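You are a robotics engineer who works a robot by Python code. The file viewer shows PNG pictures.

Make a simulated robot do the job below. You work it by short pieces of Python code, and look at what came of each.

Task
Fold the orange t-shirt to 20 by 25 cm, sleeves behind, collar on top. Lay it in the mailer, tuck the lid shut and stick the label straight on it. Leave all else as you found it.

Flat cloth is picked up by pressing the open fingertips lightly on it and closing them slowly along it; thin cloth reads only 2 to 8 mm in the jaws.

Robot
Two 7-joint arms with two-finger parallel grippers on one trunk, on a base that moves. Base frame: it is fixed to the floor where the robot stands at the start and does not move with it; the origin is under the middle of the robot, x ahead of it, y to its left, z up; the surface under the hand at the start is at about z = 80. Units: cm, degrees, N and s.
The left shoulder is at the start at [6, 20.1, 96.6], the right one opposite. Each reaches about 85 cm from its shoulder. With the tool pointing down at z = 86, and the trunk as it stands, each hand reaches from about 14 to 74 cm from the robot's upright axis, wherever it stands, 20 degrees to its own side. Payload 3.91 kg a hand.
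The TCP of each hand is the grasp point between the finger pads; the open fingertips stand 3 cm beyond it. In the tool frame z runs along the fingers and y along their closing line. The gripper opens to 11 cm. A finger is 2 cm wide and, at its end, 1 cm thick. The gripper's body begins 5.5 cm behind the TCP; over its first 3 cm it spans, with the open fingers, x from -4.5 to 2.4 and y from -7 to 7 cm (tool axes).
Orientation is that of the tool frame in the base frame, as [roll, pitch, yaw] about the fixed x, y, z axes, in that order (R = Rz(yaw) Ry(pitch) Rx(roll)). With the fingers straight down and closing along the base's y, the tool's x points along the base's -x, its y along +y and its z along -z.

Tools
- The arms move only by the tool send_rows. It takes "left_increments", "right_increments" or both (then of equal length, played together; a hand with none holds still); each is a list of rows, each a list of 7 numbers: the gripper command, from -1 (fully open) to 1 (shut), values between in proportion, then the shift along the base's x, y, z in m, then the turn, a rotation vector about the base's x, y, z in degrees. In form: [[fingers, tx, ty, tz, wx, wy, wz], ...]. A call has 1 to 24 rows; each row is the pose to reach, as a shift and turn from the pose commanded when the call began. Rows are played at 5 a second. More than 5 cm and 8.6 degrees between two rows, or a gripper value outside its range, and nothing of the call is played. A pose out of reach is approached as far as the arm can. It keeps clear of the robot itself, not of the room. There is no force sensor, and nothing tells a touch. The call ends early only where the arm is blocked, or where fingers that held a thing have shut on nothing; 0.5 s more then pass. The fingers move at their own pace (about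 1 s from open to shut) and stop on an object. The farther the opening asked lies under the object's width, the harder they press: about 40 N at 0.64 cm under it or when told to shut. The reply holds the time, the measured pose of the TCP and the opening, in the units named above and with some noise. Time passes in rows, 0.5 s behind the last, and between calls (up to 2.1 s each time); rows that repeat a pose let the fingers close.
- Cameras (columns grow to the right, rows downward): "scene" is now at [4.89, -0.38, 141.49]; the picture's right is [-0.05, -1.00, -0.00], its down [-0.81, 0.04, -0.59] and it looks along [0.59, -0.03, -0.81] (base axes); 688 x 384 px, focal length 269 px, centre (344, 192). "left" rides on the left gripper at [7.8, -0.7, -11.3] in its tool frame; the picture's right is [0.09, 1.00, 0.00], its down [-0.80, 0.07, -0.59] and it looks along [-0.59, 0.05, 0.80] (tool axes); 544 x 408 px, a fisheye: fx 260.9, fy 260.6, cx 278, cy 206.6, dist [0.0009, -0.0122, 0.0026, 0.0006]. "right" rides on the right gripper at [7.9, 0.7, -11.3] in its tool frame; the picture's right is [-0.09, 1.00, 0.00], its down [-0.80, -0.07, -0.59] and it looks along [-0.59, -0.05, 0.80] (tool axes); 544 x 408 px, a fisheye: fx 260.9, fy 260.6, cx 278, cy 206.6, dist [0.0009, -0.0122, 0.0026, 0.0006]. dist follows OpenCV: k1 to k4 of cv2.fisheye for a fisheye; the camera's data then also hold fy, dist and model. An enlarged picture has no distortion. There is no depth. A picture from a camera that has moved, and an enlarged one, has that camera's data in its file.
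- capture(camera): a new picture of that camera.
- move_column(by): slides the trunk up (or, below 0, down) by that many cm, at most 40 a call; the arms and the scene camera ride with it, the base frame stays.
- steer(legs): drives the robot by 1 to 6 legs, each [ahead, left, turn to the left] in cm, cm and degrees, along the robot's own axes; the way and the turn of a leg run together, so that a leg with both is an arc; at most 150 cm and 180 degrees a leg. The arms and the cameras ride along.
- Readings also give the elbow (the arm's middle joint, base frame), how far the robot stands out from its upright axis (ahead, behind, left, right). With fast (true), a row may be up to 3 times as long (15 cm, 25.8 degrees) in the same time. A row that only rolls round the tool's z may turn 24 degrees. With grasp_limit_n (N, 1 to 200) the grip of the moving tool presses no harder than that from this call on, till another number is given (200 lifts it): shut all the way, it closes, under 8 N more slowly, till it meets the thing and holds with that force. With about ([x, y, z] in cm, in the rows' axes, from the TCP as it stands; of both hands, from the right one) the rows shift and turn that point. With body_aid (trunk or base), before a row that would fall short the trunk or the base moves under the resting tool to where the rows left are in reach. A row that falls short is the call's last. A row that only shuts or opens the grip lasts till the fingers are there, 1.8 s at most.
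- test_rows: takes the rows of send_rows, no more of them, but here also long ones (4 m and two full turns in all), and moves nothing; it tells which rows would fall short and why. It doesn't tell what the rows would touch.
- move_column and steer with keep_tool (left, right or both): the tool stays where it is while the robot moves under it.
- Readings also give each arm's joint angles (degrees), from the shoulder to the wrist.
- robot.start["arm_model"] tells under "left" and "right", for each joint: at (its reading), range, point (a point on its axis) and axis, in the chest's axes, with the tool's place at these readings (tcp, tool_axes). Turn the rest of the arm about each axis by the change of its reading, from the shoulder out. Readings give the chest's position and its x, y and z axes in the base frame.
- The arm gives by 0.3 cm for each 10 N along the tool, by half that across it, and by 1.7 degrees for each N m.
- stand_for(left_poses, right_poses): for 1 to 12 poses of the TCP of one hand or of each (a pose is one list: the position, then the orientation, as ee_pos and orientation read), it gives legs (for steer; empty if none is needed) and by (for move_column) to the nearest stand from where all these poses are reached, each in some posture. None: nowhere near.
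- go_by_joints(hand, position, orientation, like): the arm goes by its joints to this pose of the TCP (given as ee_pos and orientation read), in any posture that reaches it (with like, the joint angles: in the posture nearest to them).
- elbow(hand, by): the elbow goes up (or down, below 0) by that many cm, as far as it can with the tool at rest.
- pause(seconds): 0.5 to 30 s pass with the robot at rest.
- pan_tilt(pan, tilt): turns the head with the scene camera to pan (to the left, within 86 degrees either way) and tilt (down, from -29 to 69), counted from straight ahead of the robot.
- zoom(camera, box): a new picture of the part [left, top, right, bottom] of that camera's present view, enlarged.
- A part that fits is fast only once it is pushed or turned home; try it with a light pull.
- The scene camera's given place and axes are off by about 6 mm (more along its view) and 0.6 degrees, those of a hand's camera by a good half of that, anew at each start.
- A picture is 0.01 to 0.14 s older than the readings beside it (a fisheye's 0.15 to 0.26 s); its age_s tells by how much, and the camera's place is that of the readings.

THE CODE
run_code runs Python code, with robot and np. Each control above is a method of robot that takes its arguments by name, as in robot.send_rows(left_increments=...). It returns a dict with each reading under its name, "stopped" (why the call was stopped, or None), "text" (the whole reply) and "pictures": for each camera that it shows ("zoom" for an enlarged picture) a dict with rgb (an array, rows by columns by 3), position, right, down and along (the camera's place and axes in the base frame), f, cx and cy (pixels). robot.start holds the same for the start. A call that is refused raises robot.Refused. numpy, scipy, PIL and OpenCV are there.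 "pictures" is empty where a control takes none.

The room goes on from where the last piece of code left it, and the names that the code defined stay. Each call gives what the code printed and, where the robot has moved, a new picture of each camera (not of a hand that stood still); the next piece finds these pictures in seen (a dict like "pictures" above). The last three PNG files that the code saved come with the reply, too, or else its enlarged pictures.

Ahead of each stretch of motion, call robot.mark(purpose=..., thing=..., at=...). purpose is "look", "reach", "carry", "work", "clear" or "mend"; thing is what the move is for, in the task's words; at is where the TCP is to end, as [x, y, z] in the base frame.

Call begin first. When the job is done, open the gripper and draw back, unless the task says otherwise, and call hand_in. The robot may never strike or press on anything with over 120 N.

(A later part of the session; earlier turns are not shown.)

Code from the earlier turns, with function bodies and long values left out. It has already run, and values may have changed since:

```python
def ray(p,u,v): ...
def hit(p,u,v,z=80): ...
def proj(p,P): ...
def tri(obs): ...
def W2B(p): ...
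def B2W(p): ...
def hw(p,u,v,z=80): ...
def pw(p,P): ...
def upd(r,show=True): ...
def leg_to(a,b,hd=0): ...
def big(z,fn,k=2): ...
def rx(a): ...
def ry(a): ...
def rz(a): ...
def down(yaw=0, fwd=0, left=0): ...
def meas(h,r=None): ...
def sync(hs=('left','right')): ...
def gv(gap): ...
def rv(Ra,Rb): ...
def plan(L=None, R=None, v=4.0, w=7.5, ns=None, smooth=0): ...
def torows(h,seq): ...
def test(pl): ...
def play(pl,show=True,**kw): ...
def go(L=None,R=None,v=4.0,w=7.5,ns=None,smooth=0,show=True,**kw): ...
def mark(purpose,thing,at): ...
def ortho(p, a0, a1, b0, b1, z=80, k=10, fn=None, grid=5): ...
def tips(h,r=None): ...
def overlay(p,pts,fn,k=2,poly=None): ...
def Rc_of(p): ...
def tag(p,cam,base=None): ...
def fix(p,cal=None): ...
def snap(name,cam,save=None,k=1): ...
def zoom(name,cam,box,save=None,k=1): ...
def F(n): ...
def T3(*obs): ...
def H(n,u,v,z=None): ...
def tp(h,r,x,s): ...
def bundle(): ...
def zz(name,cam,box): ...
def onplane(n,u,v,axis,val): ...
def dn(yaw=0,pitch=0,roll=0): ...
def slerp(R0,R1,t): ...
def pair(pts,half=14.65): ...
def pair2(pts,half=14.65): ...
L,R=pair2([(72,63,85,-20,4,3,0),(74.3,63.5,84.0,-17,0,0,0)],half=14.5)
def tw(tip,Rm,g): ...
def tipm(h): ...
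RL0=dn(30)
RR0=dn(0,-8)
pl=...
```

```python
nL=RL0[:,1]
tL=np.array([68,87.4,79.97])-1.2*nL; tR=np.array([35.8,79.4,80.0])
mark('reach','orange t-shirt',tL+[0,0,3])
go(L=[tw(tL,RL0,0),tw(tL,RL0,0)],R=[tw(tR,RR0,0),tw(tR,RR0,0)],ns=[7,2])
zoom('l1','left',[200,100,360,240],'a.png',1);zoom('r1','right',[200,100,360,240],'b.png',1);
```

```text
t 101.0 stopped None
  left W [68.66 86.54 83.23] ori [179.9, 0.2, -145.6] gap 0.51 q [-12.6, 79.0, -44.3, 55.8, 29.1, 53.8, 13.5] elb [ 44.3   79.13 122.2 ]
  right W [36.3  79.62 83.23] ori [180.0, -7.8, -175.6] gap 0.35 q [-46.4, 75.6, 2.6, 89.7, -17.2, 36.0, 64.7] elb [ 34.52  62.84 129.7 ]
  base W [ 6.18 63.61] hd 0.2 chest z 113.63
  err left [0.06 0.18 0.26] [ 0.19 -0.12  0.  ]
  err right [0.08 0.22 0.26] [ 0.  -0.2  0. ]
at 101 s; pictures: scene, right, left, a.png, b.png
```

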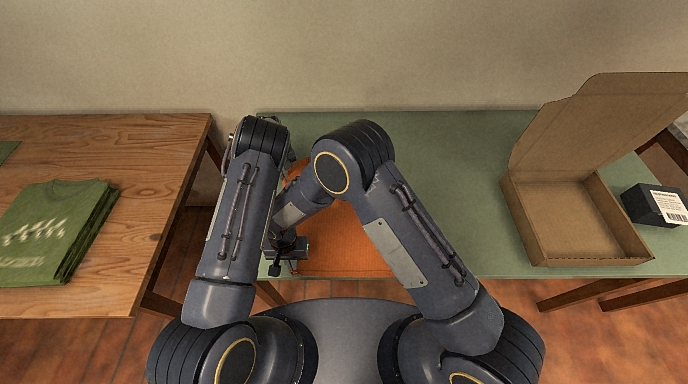

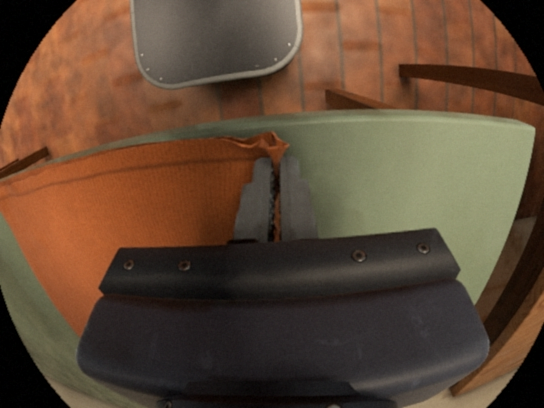

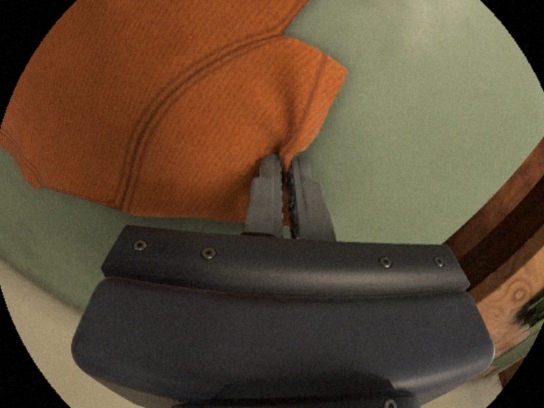

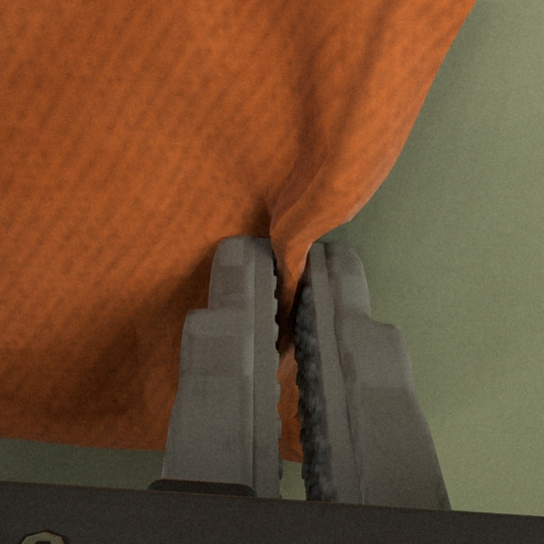

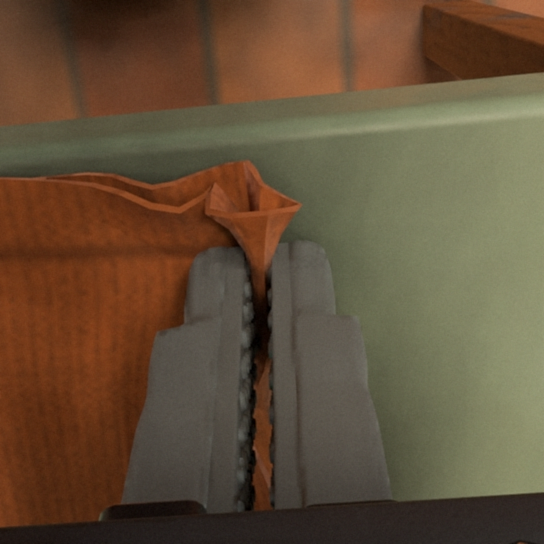

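```python
def arc(p0,p1,h,R0,R1,n,g=0):
    p0=np.array(p0,float);p1=np.array(p1,float);out=[]
    for i in range(1,n+1):
        th=np.pi*i/n; t=(1-np.cos(th))/2
        p=p0+(p1-p0)*t; p[2]+=h*np.sin(th)
        out.append(tw(p,slerp(R0,R1,i/n),g))
    return out
RL1=dn(-30,0,28);RR1=dn(0,-8,28)
eL=np.array([69,61.6,82.0]);eR=np.array([35.9,71.0,81.7])
pl=plan(L=arc(tL,eL,8.5,RL0,RL1,14),R=arc(tR,eR,2.8,RR0,RR1,14),v=5,w=8.5)
test(pl)
mark('work','orange t-shirt',eL+[0,0,3])
play(pl)
snap('l1','left');snap('r1','right');zoom('s1','scene',[230,130,460,300],'a.png',2)
ortho(F('r1'),28,55,55,90,z=80.8,k=20,fn='b.png');ortho(F('l1'),45,85,50,90,z=80.8,k=20,fn='c.png');
```

```text
TEST n 14 : every row is in reach
t 105.6 stopped None
  left W [68.35 60.3  84.61] ori [152.2, -0.1, 154.6] gap 0.46 q [-36.5, 94.0, -29.7, 38.4, -16.2, 62.7, 11.9] elb [ 39.03  64.09 118.2 ]
  right W [36.34 69.6  84.27] ori [152.1, -7.8, -175.8] gap 0.33 q [-13.2, 64.6, 11.3, 118.5, -23.8, 1.3, 45.6] elb [ 41.68  45.04 129.5 ]
  base W [ 6.18 63.6 ] hd 0.2 chest z 113.48
  err left [ 0.05 -0.08 -0.04] [-0.12  0.19  0.2 ]
  err right [ 0.07  0.01 -0.05] [-0.1  -0.2  -0.19]
at 106 s; pictures: scene, right, left, a.png, b.png, c.png
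```

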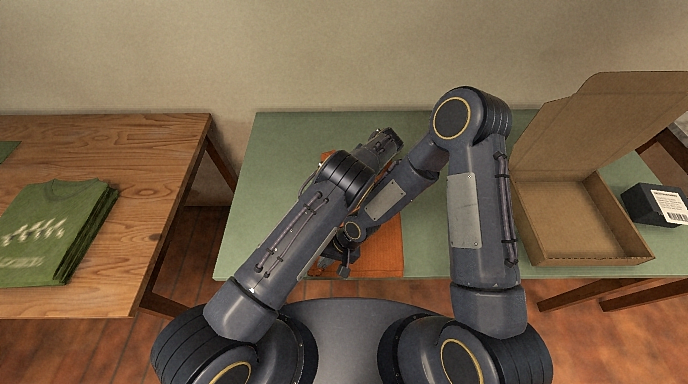

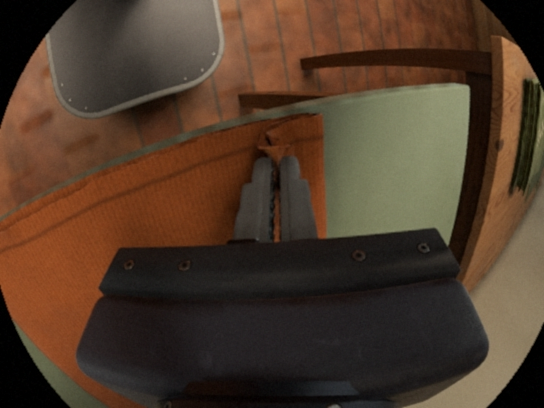

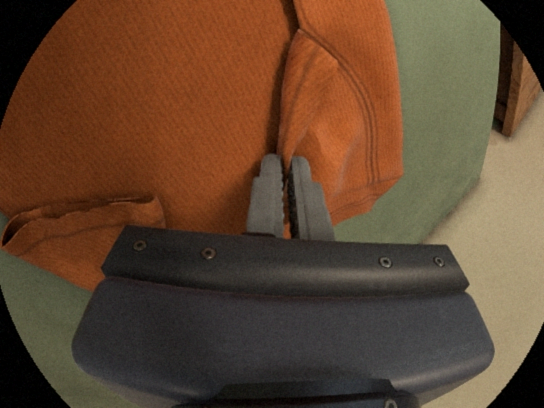

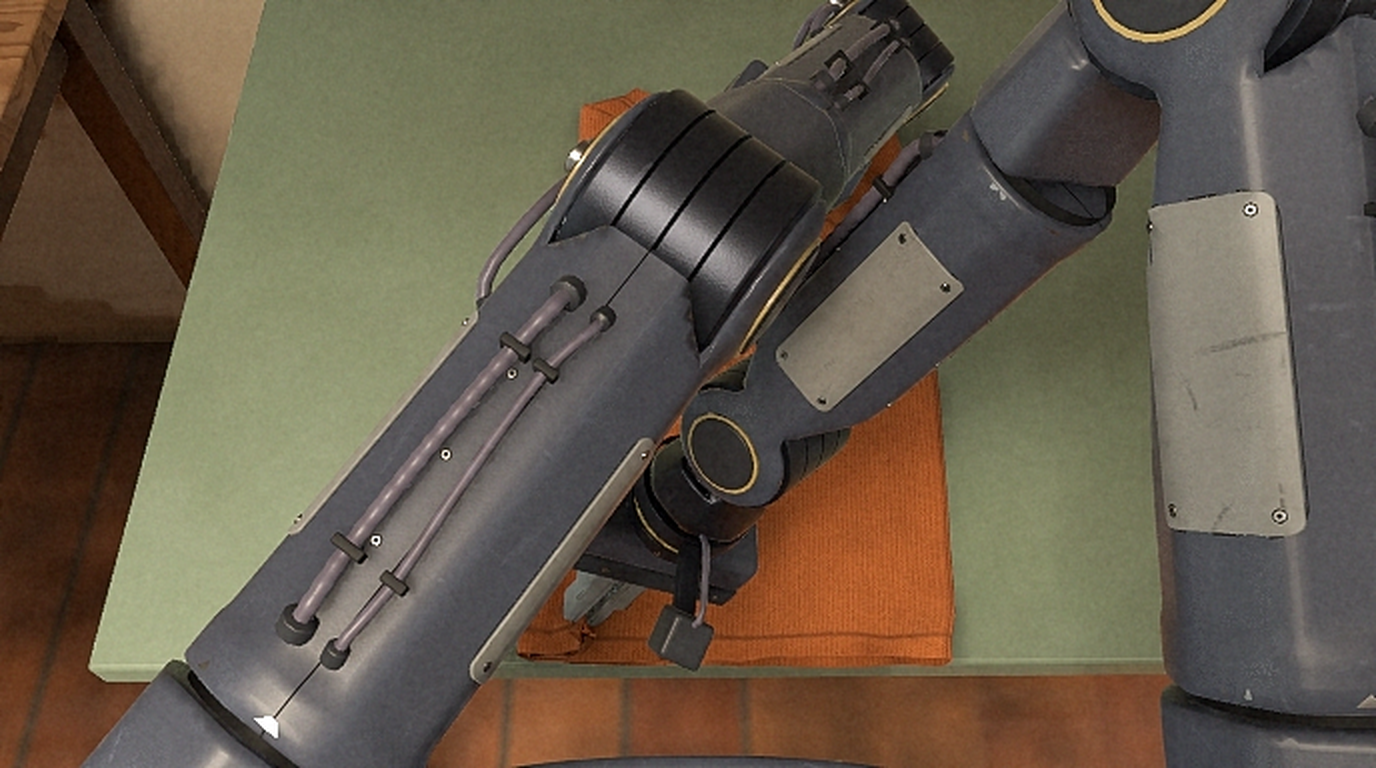

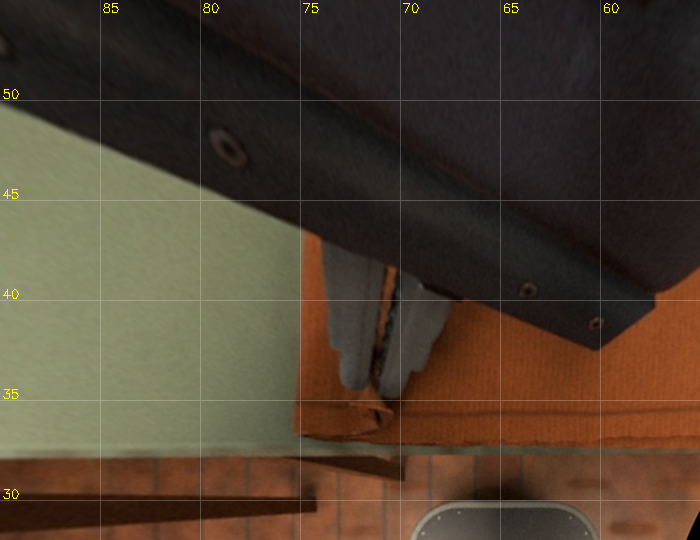

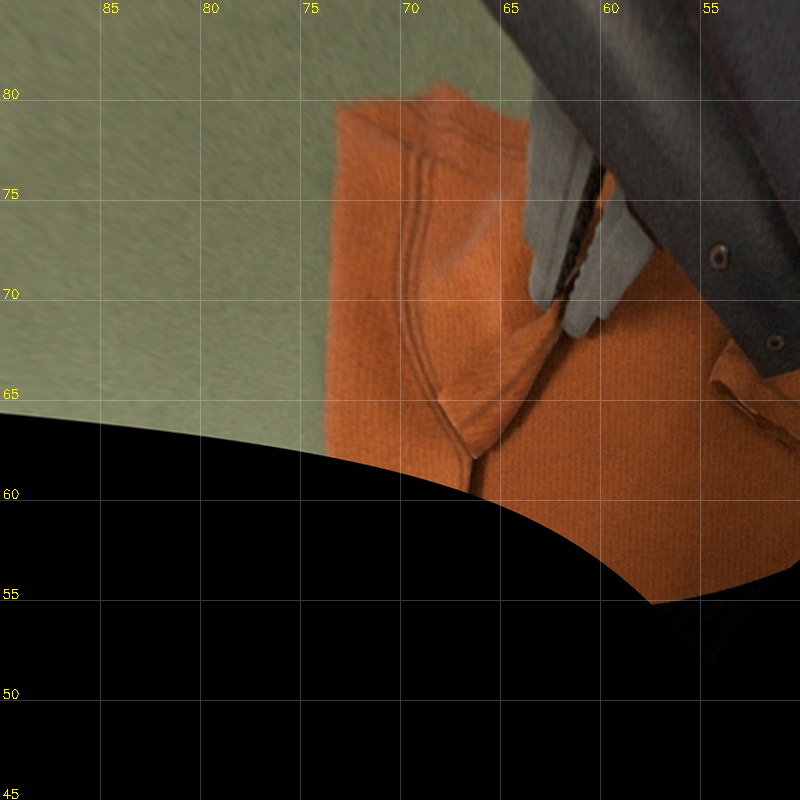

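```python
mark('work','orange t-shirt',[66,56,86])
pl=plan(L=[tw([69,61.5,81.9],RL1,0),tw([68.4,60.4,81.9],dn(-30,0,14),2.6),tw([66.6,57.3,81.5],dn(-30,0,5),2.6),tw([65.5,56,85],dn(-30),3)],
        R=[tw([35.9,70.2,81.6],RR1,0),tw([35.9,69.0,81.7],dn(0,-8,14),2.6),tw([35.9,65.8,81.4],dn(0,-8,5),2.6),tw([35.9,64.5,85],dn(0,-8),3)],ns=[1,3,3,0],v=3)
play(pl,show=False)
mark('reach','orange t-shirt',[38,47,95])
# hands swap ends for the right side: left goes near, right goes far
pl=plan(L=[tw([62,66,93],dn(-15),4),tw([52,86,95],dn(0),4)],R=[tw([38,50,93],dn(0,-5),4),tw([56,36,95],dn(-15),4)],smooth=1)
test(pl);play(pl)
zoom('s1','scene',[230,130,460,300],'a.png',2)
ortho(F('s1'),28,85,35,90,z=80.8,k=16,fn='b.png');
```

```text
TEST n 11 : every row is in reach
t 111.5 stopped None
  left W [52.02 85.92 98.02] ori [-180.0, 0.1, -175.8] gap 3.96 q [-19.7, 36.0, -26.9, 103.7, -6.8, 42.4, 2.2] elb [ 30.55  86.81 141.6 ]
  right W [56.   35.99 98.01] ori [180.0, -0.2, 169.5] gap 3.96 q [1.0, 36.9, -8.5, 92.9, -19.5, 49.6, 19.9] elb [ 32.2   33.93 138.9 ]
  base W [ 6.18 63.6 ] hd 0.2 chest z 113.59
  err left [ 0.02 -0.08  0.02] [-0.  -0.1 -0.2]
  err right [-0.   -0.01  0.01] [0.05 0.19 0.1 ]
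at 112 s; pictures: scene, right, left, a.png, b.png
```

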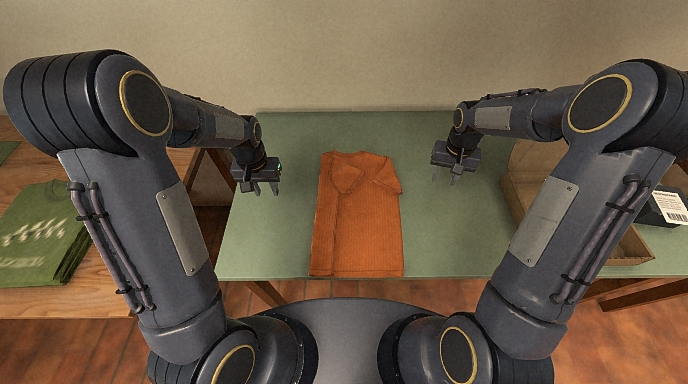

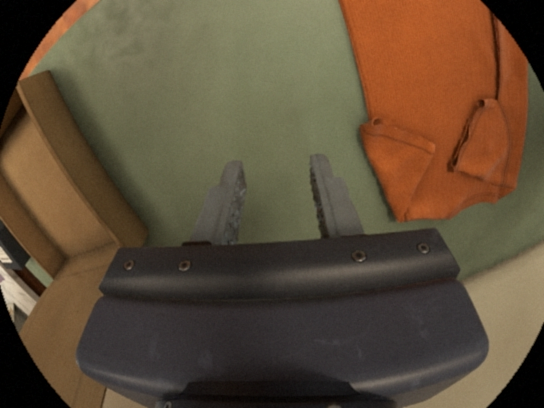

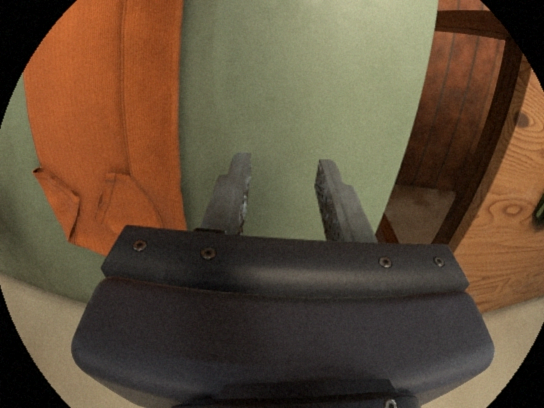

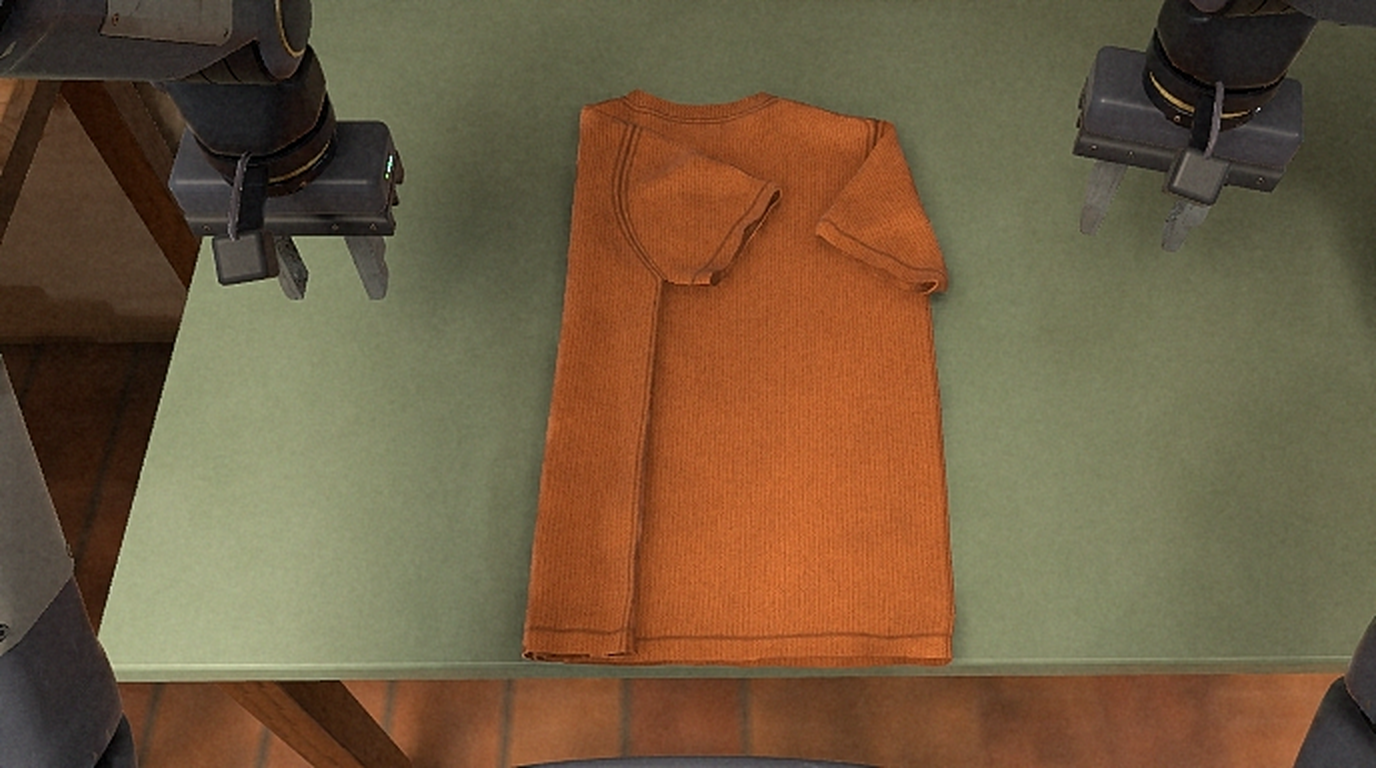

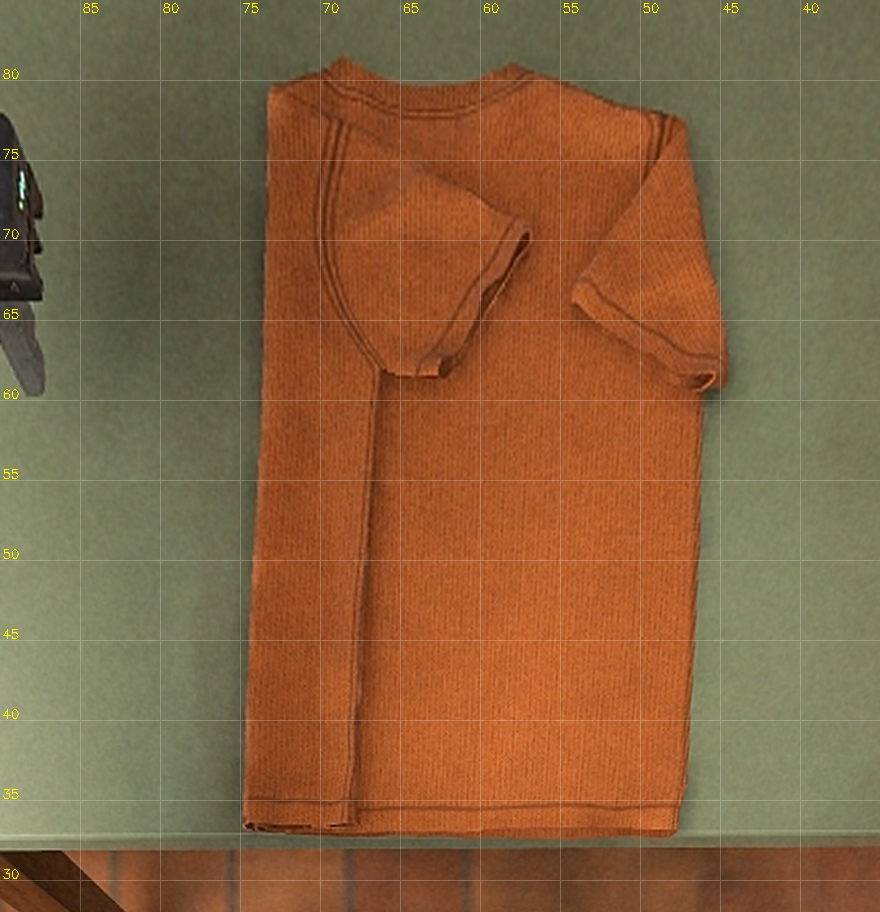

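```python
zoom('s2','scene',[365,160,415,200],'a.png',2)
zoom('r2','right',[350,100,450,200],'b.png',2);
```

```text
at 112 s; pictures: a.png, b.png
```

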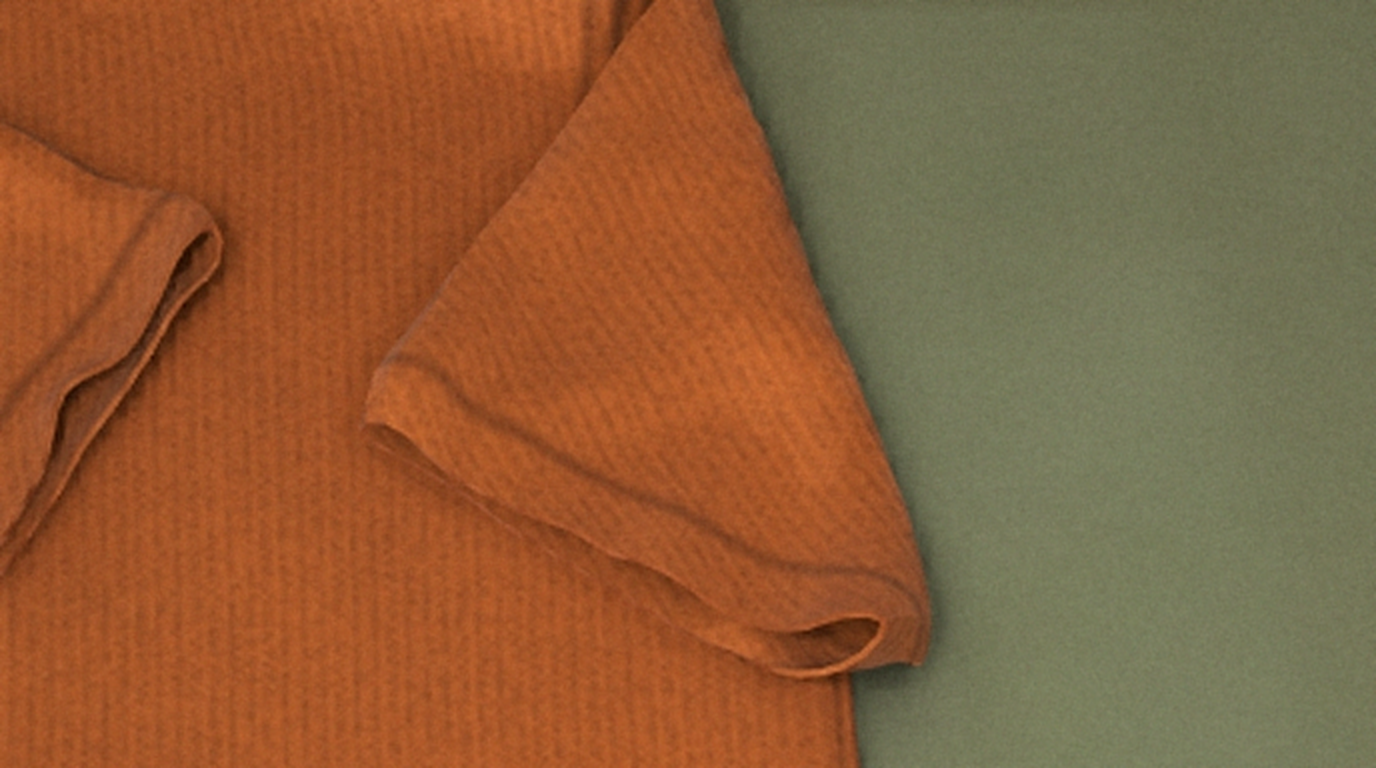

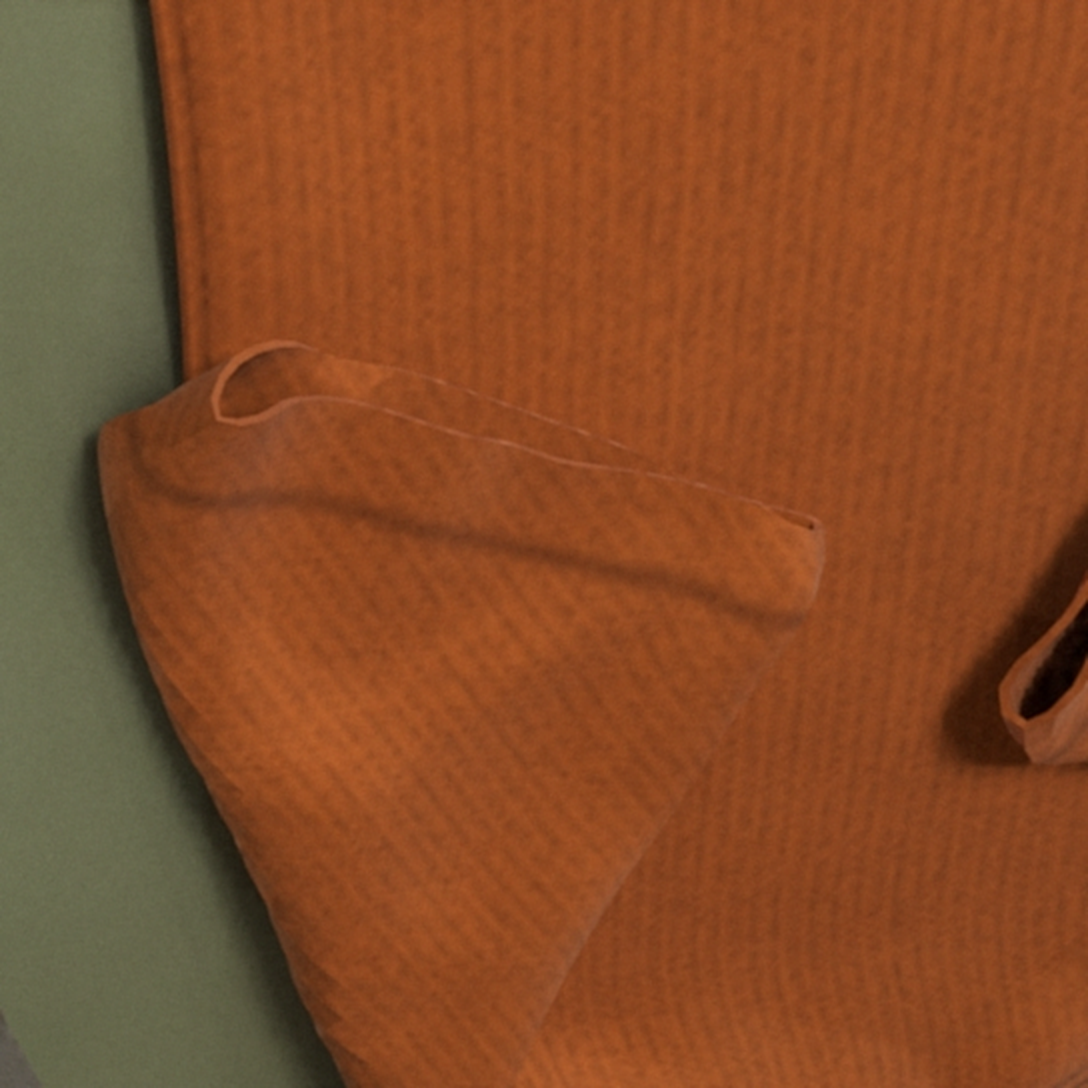

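```python
print('tip top',T3(('s2',368/2,424/2),('r2',815/2,526/2)))
print('stitch at top edge',T3(('s2',392/2,360/2),('r2',795/2,620/2)))
print('loop end',T3(('s2',882/2,622/2),('r2',218/2,412/2)))
print('other tip',T3(('s2',212/2,230/2),('r2',1022/2,720/2)))
for u,v in((365,424),(500,195),(650,0),(620,555),(920,662)): print(H('s2',u/2,v/2,81.2))
```

```text
tip top (array([65.82, 54.22, 80.9 ]), array([0.05, 0.05]))
stitch at top edge (array([66.98, 53.75, 81.35]), array([0.02, 0.02]))
loop end (array([60.38, 45.67, 82.46]), array([0.06, 0.06]))
other tip (array([69.77, 56.96, 81.65]), array([0.04, 0.04]))
[65.67 54.32 81.2 ]
[70.96 51.46 81.2 ]
[75.73 48.21 81.2 ]
[62.75 49.91 81.2 ]
[60.42 44.81 81.2 ]
at 112 s; pictures: none, as the robot has not moved
```

```python
RR0=dn(-31); RL0=dn(0,-8); nR=RR0[:,1]
E=np.array([67.2,53.4,0]); cR=E-1.15*nR
def at(p,z): return [p[0],p[1],z]
pl=plan(L=[tw([40,64,92],dn(0,-6),4),tw([35.8,48.6,85],RL0,4),tw([35.8,48.6,81.1],RL0,4),tw([35.8,48.6,80.02],RL0,4)],
        R=[tw([63,46,91],dn(-25),3.5),tw(at(cR,85),RR0,3.5),tw(at(cR,81.6),RR0,3.5),tw(at(cR,80.58),RR0,3.5)],v=[4.5,4,2.5,0.6])
test(pl)
mark('reach','orange t-shirt',at(cR,83.6))
play(pl)
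print(tipm('left'),tipm('right'))
zoom('l1','left',[200,100,360,240],'a.png',1);zoom('r1','right',[200,100,360,240],'b.png',2);
```

```text
TEST n 15 : every row is in reach
t 114.8 stopped None
  left W [36.2  48.49 83.29] ori [179.7, -7.8, -175.7] gap 3.96 q [-56.7, 75.7, -11.3, 91.3, 8.4, 34.6, 45.3] elb [ 29.86  60.89 130.9 ]
  right W [66.57 52.43 83.55] ori [-179.9, 0.1, 153.7] gap 3.65 q [-10.8, 73.6, -10.6, 61.2, -13.2, 48.8, 47.3] elb [ 43.75  45.88 124.7 ]
  base W [ 6.18 63.6 ] hd 0.2 chest z 113.61
  err left [-0.02 -0.11  0.3 ] [ 0.3  -0.2  -0.14]
  err right [-0.04  0.01 -0.03] [-0.14 -0.03  0.3 ]
[35.79 48.5  80.32] [66.57 52.42 80.55]
at 115 s; pictures: scene, right, left, a.png, b.png
```

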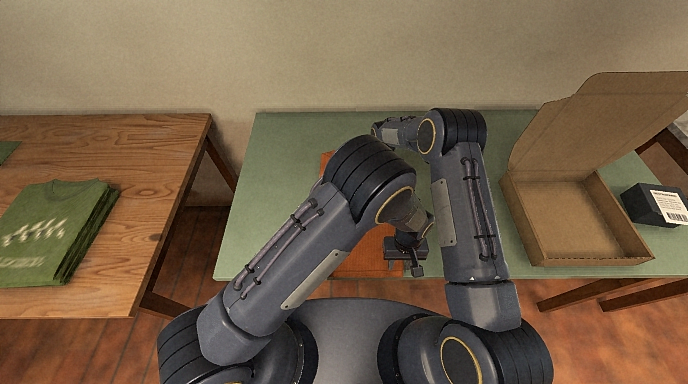

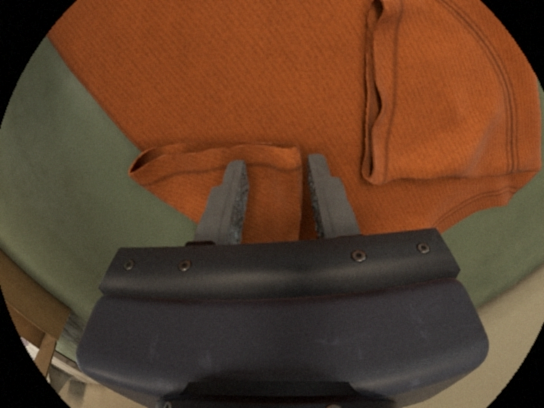

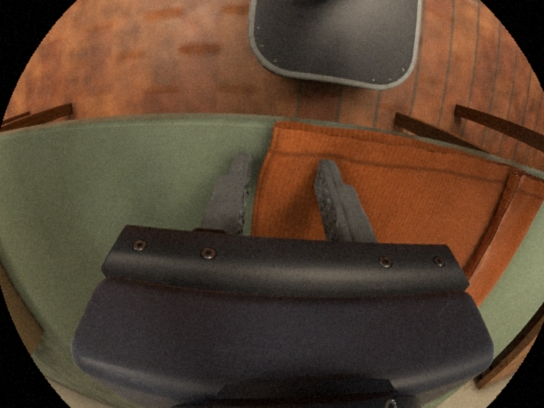

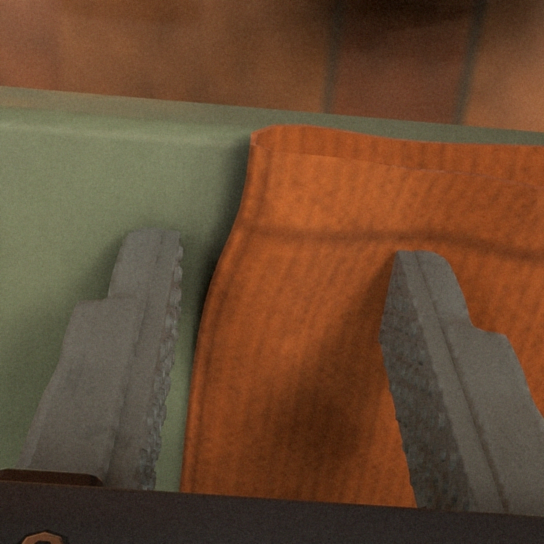

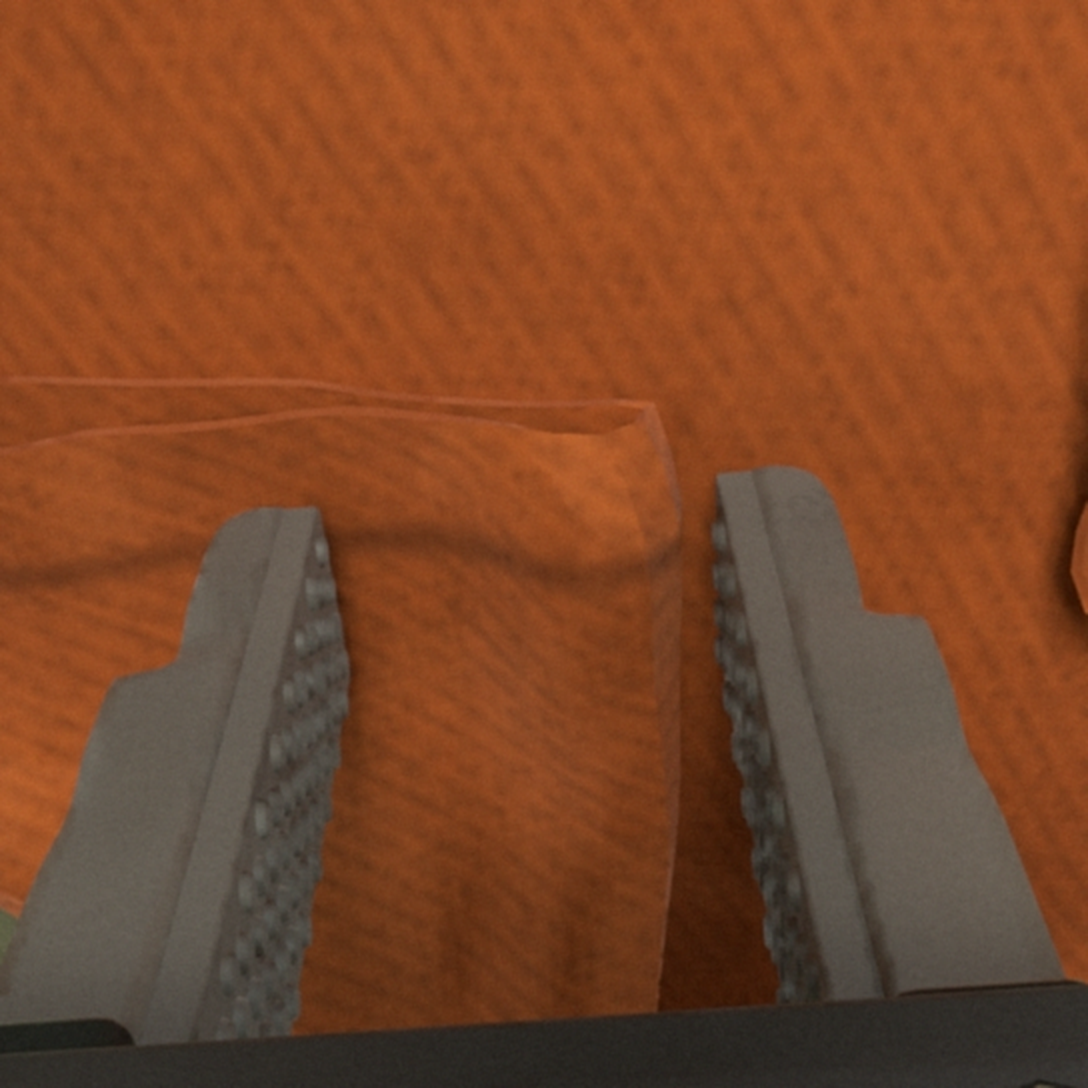

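```python
tR=np.array(at(cR-1.5*nR,80.52)); tL=np.array([35.8,49.9,80.04])
mark('work','orange t-shirt',tR+[0,0,6])
mR=tR+[0.5,2.0,3.3]; mL=tL+[0,0.9,1.8]
go(L=[tw(tL,RL0,0),tw(tL,RL0,0),tw(mL,dn(0,-8,-6),0)],R=[tw(tR,RR0,0),tw(tR,RR0,0),tw(mR,dn(-36),0)],ns=[7,2,3])
zoom('l1','left',[200,100,360,240],'a.png',1);zoom('r1','right',[140,60,400,260],'b.png',2);
```

```text
t 117.7 stopped None
  left W [36.2  51.03 84.78] ori [-174.4, -7.9, -175.7] gap 0.31 q [-50.9, 69.4, -8.5, 100.4, 8.7, 26.5, 40.1] elb [ 31.86  64.75 133.2 ]
  right W [66.36 53.15 86.81] ori [179.9, -0.3, 148.4] gap 0.42 q [-13.1, 69.9, -11.5, 62.9, -11.3, 51.4, 52.2] elb [ 42.77  46.25 127.  ]
  base W [ 6.18 63.6 ] hd 0.2 chest z 113.58
  err left [-0.01 -0.08 -0.01] [ 0.4  -0.1  -0.16]
  err right [ 0.03  0.02 -0.01] [ 0.26  0.18 -0.  ]
at 118 s; pictures: scene, right, left, a.png, b.png
```

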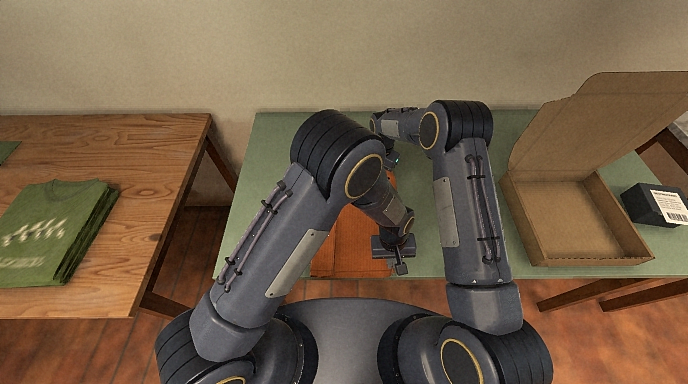

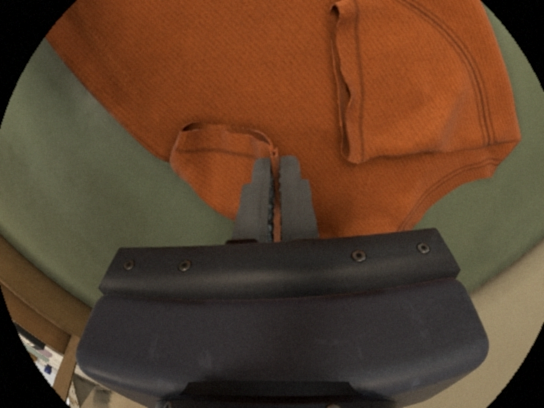

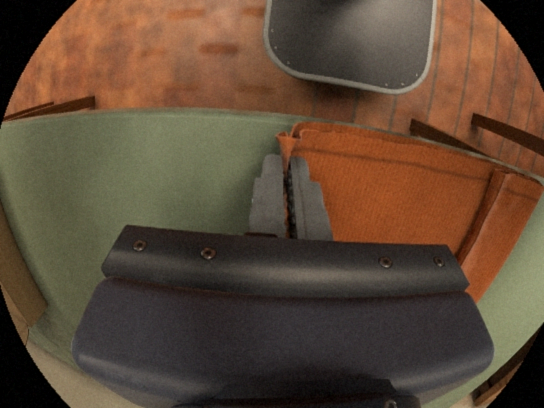

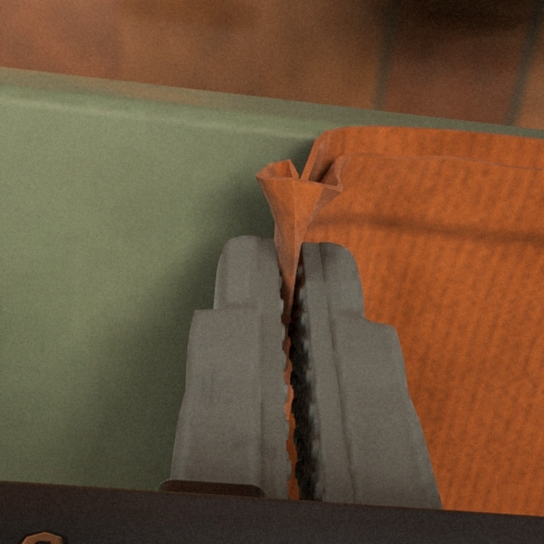

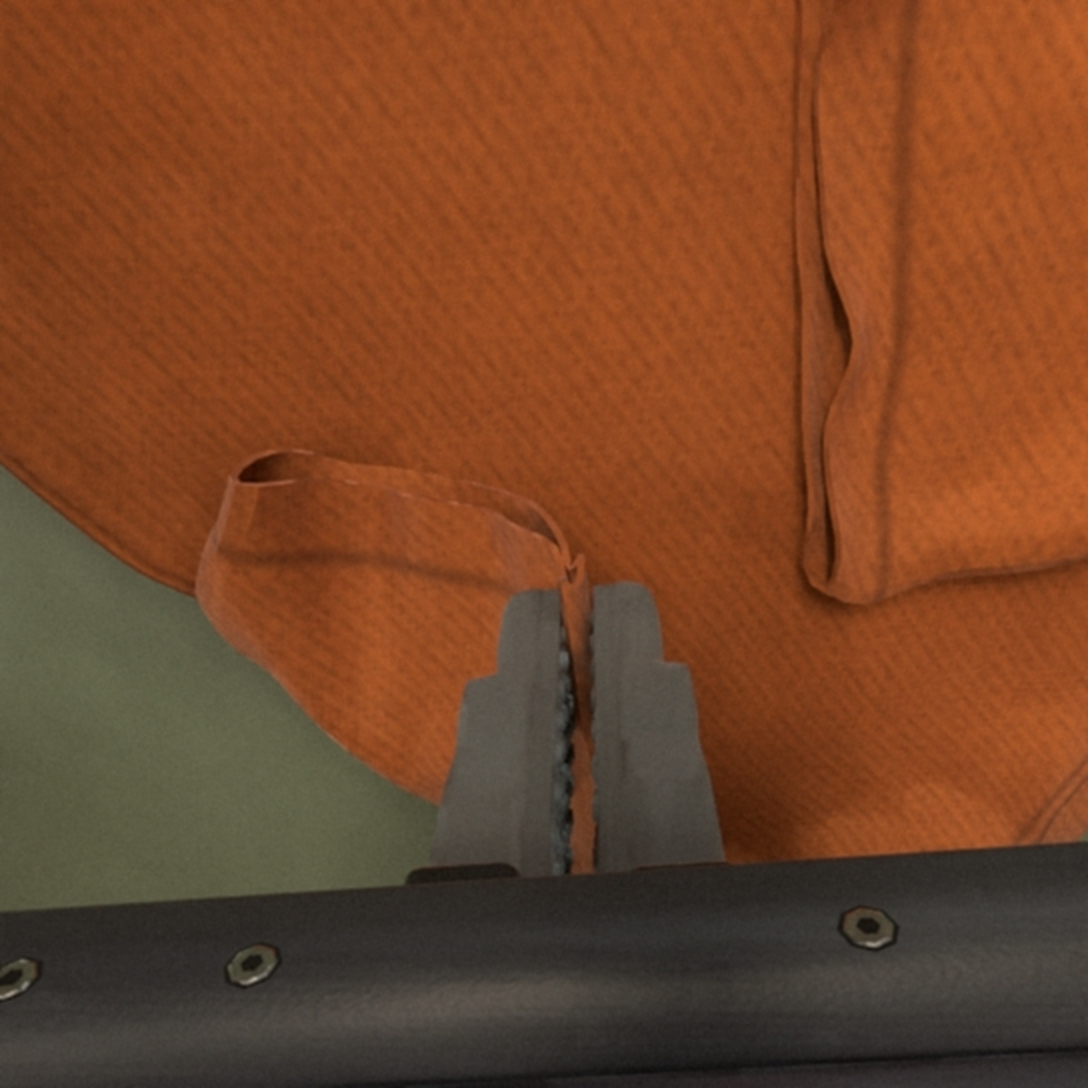

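```python
RR1=dn(-58); RL1=dn(0,-8,-28)
eR=np.array([68.8,66.5,82.6]); eL=np.array([35.9,59.2,81.6])
pl=plan(L=[tw([35.8,52.5,83.2],dn(0,-8,-12),0),tw([35.8,55.3,83.7],dn(0,-8,-19),0),tw([35.9,57.8,83.0],dn(0,-8,-25),0),tw(eL,RL1,0)],
        R=[tw([67.3,56.5,86],dn(-43),0),tw([68.1,60.5,86.3],dn(-50),0),tw([68.6,64.3,84.8],dn(-55),0),tw(eR,RR1,0)],v=2)
test(pl)
mark('work','orange t-shirt',eR+[0,0,3])
play(pl)
snap('l1','left');snap('r1','right');zoom('s1','scene',[230,130,460,300],'a.png',2)
ortho(F('l1'),28,55,40,80,z=80.8,k=20,fn='b.png');ortho(F('r1'),45,85,40,80,z=80.8,k=20,fn='c.png');
```

```text
TEST n 11 : every row is in reach
t 121.1 stopped None
  left W [36.3  60.62 84.24] ori [-152.1, -8.1, -175.6] gap 0.31 q [-8.3, 62.9, 10.6, 121.1, 1.1, 1.4, 15.8] elb [ 41.64  84.96 129.6 ]
  right W [68.87 66.53 85.59] ori [180.0, 0.0, 126.5] gap 0.4 q [-23.2, 86.6, -14.7, 37.3, -4.5, 63.6, 81.5] elb [ 42.87  55.27 120.  ]
  base W [ 6.18 63.6 ] hd 0.2 chest z 113.59
  err left [0.03 0.02 0.02] [ 0.1   0.1  -0.01]
  err right [ 0.07  0.03 -0.01] [ 0.  -0.   0.1]
at 121 s; pictures: scene, right, left, a.png, b.png, c.png
```

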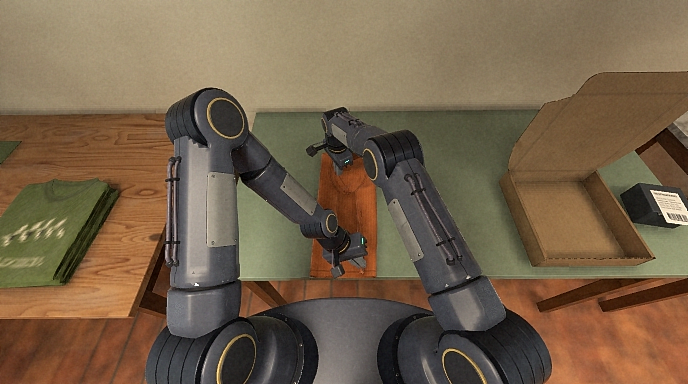

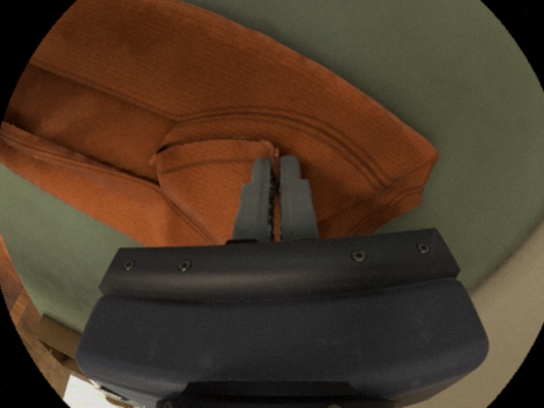

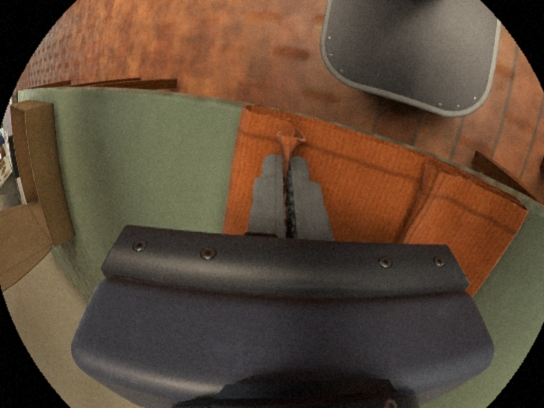

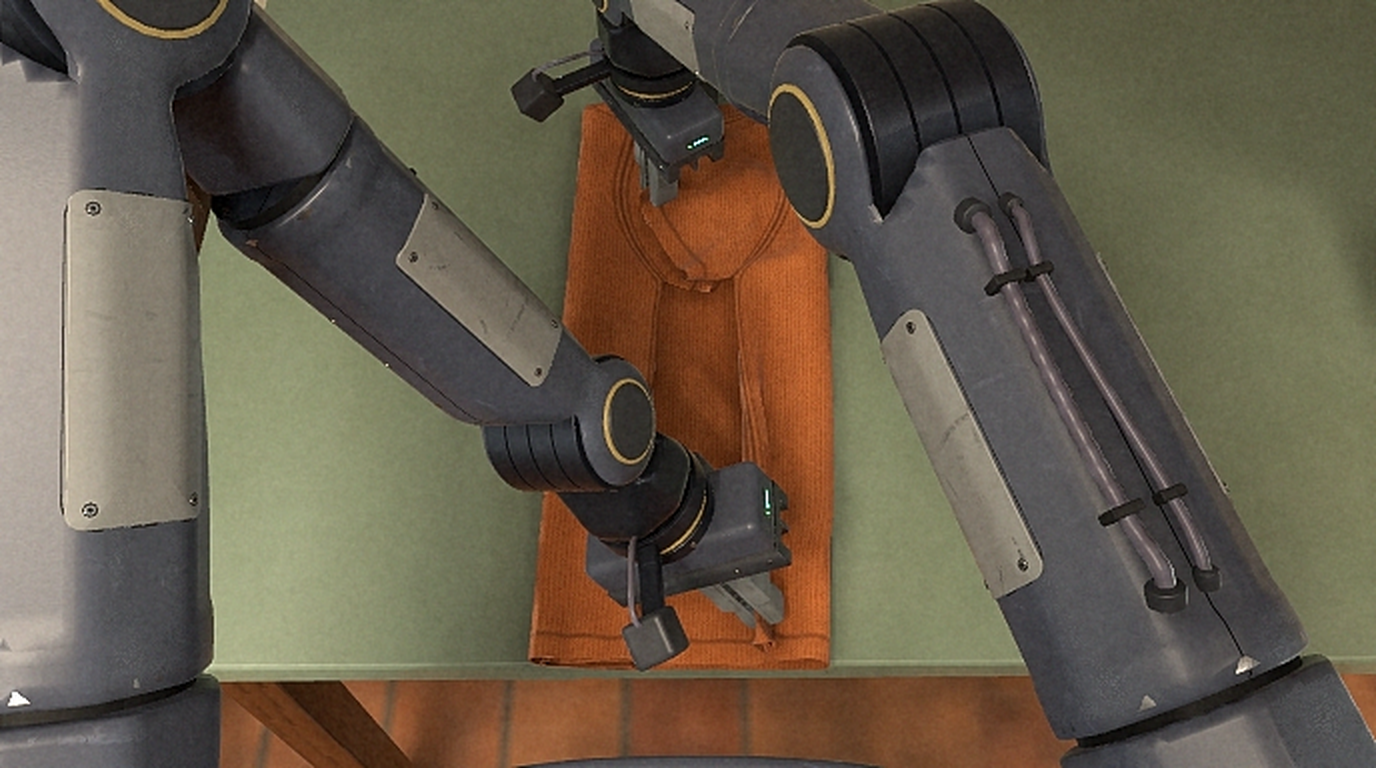

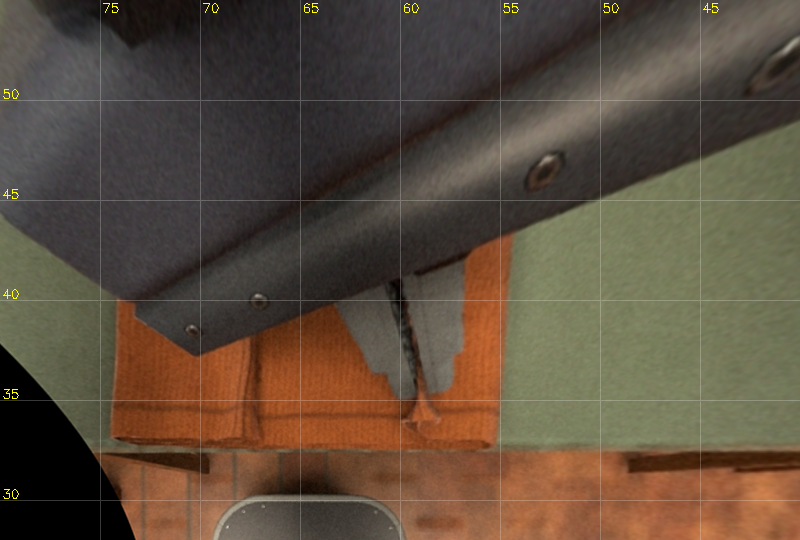

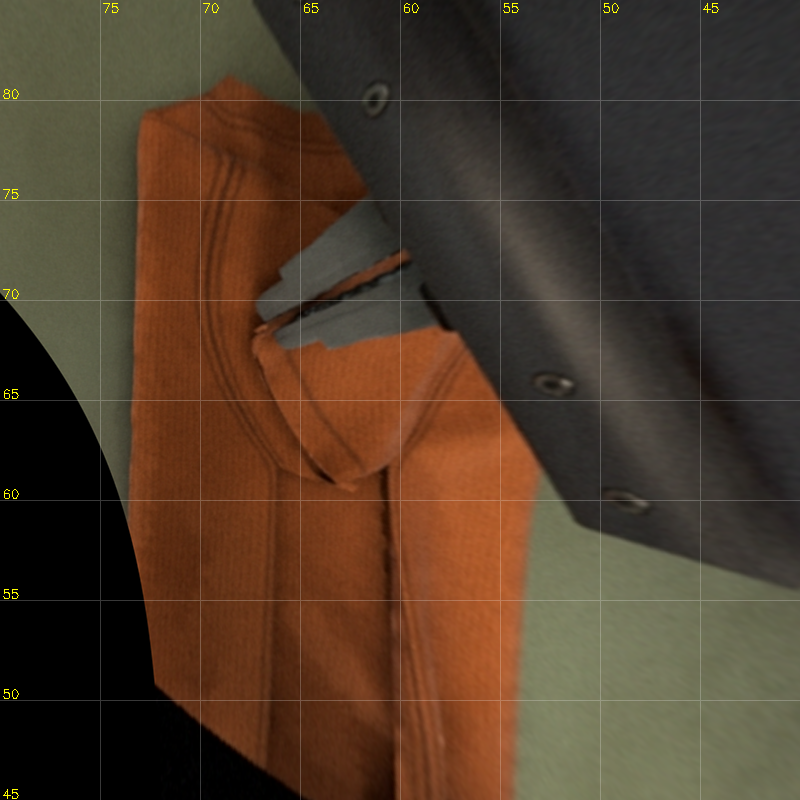

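```python
n2=RR1[:,1]
mark('work','orange t-shirt',[72,68,88])
pl=plan(L=[tw([35.9,58.6,81.6],RL1,0),tw([35.9,59.9,81.7],dn(0,-8,-14),2.6),tw([35.9,63.4,81.4],dn(0,-8,-5),2.6),tw([35.9,64.5,85],dn(0,-8),3)],
        R=[tw(at(eR,82.3),RR1,0),tw(at(eR+1.2*n2,82.3),RR1,2.6),tw(at(eR+4*n2,82.2),dn(-58,3),2.6),tw(at(eR+4.5*n2,86),dn(-58,3),3)],ns=[1,3,3,0],v=3)
play(pl,show=False)
mark('reach','orange t-shirt',[62,82,95])
pl=plan(L=[tw([42,76,92],dn(10,-3),4),tw([62,84,93],dn(45),4)],R=[tw([70,56,92],dn(-50),4),tw([62,43,93],dn(-45),4)],smooth=1)
test(pl);play(pl)
zoom('s1','scene',[230,130,460,300],'a.png',2)
ortho(F('s1'),28,85,40,85,z=80.8,k=18,fn='b.png');
```

```text
TEST n 10 : every row is in reach
t 126.0 stopped None
  left W [62.01 83.18 92.38] ori [-175.0, -0.2, -130.4] gap 4.0 q [-17.7, 54.9, -30.3, 83.2, 11.9, 42.7, 35.9] elb [ 38.24  82.51 134.7 ]
  right W [61.15 42.3  92.2 ] ori [179.6, -0.4, 139.5] gap 4.05 q [-7.3, 52.0, -14.4, 82.4, -11.4, 46.4, 51.1] elb [ 38.34  39.47 134.3 ]
  base W [ 6.18 63.6 ] hd 0.2 chest z 113.56
  err left [ 0.01 -0.82 -3.62] [-3.67 -3.4   0.21]
  err right [-0.85 -0.7  -3.8 ] [0.57 0.   0.1 ]
at 126 s; pictures: scene, right, left, a.png, b.png
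```

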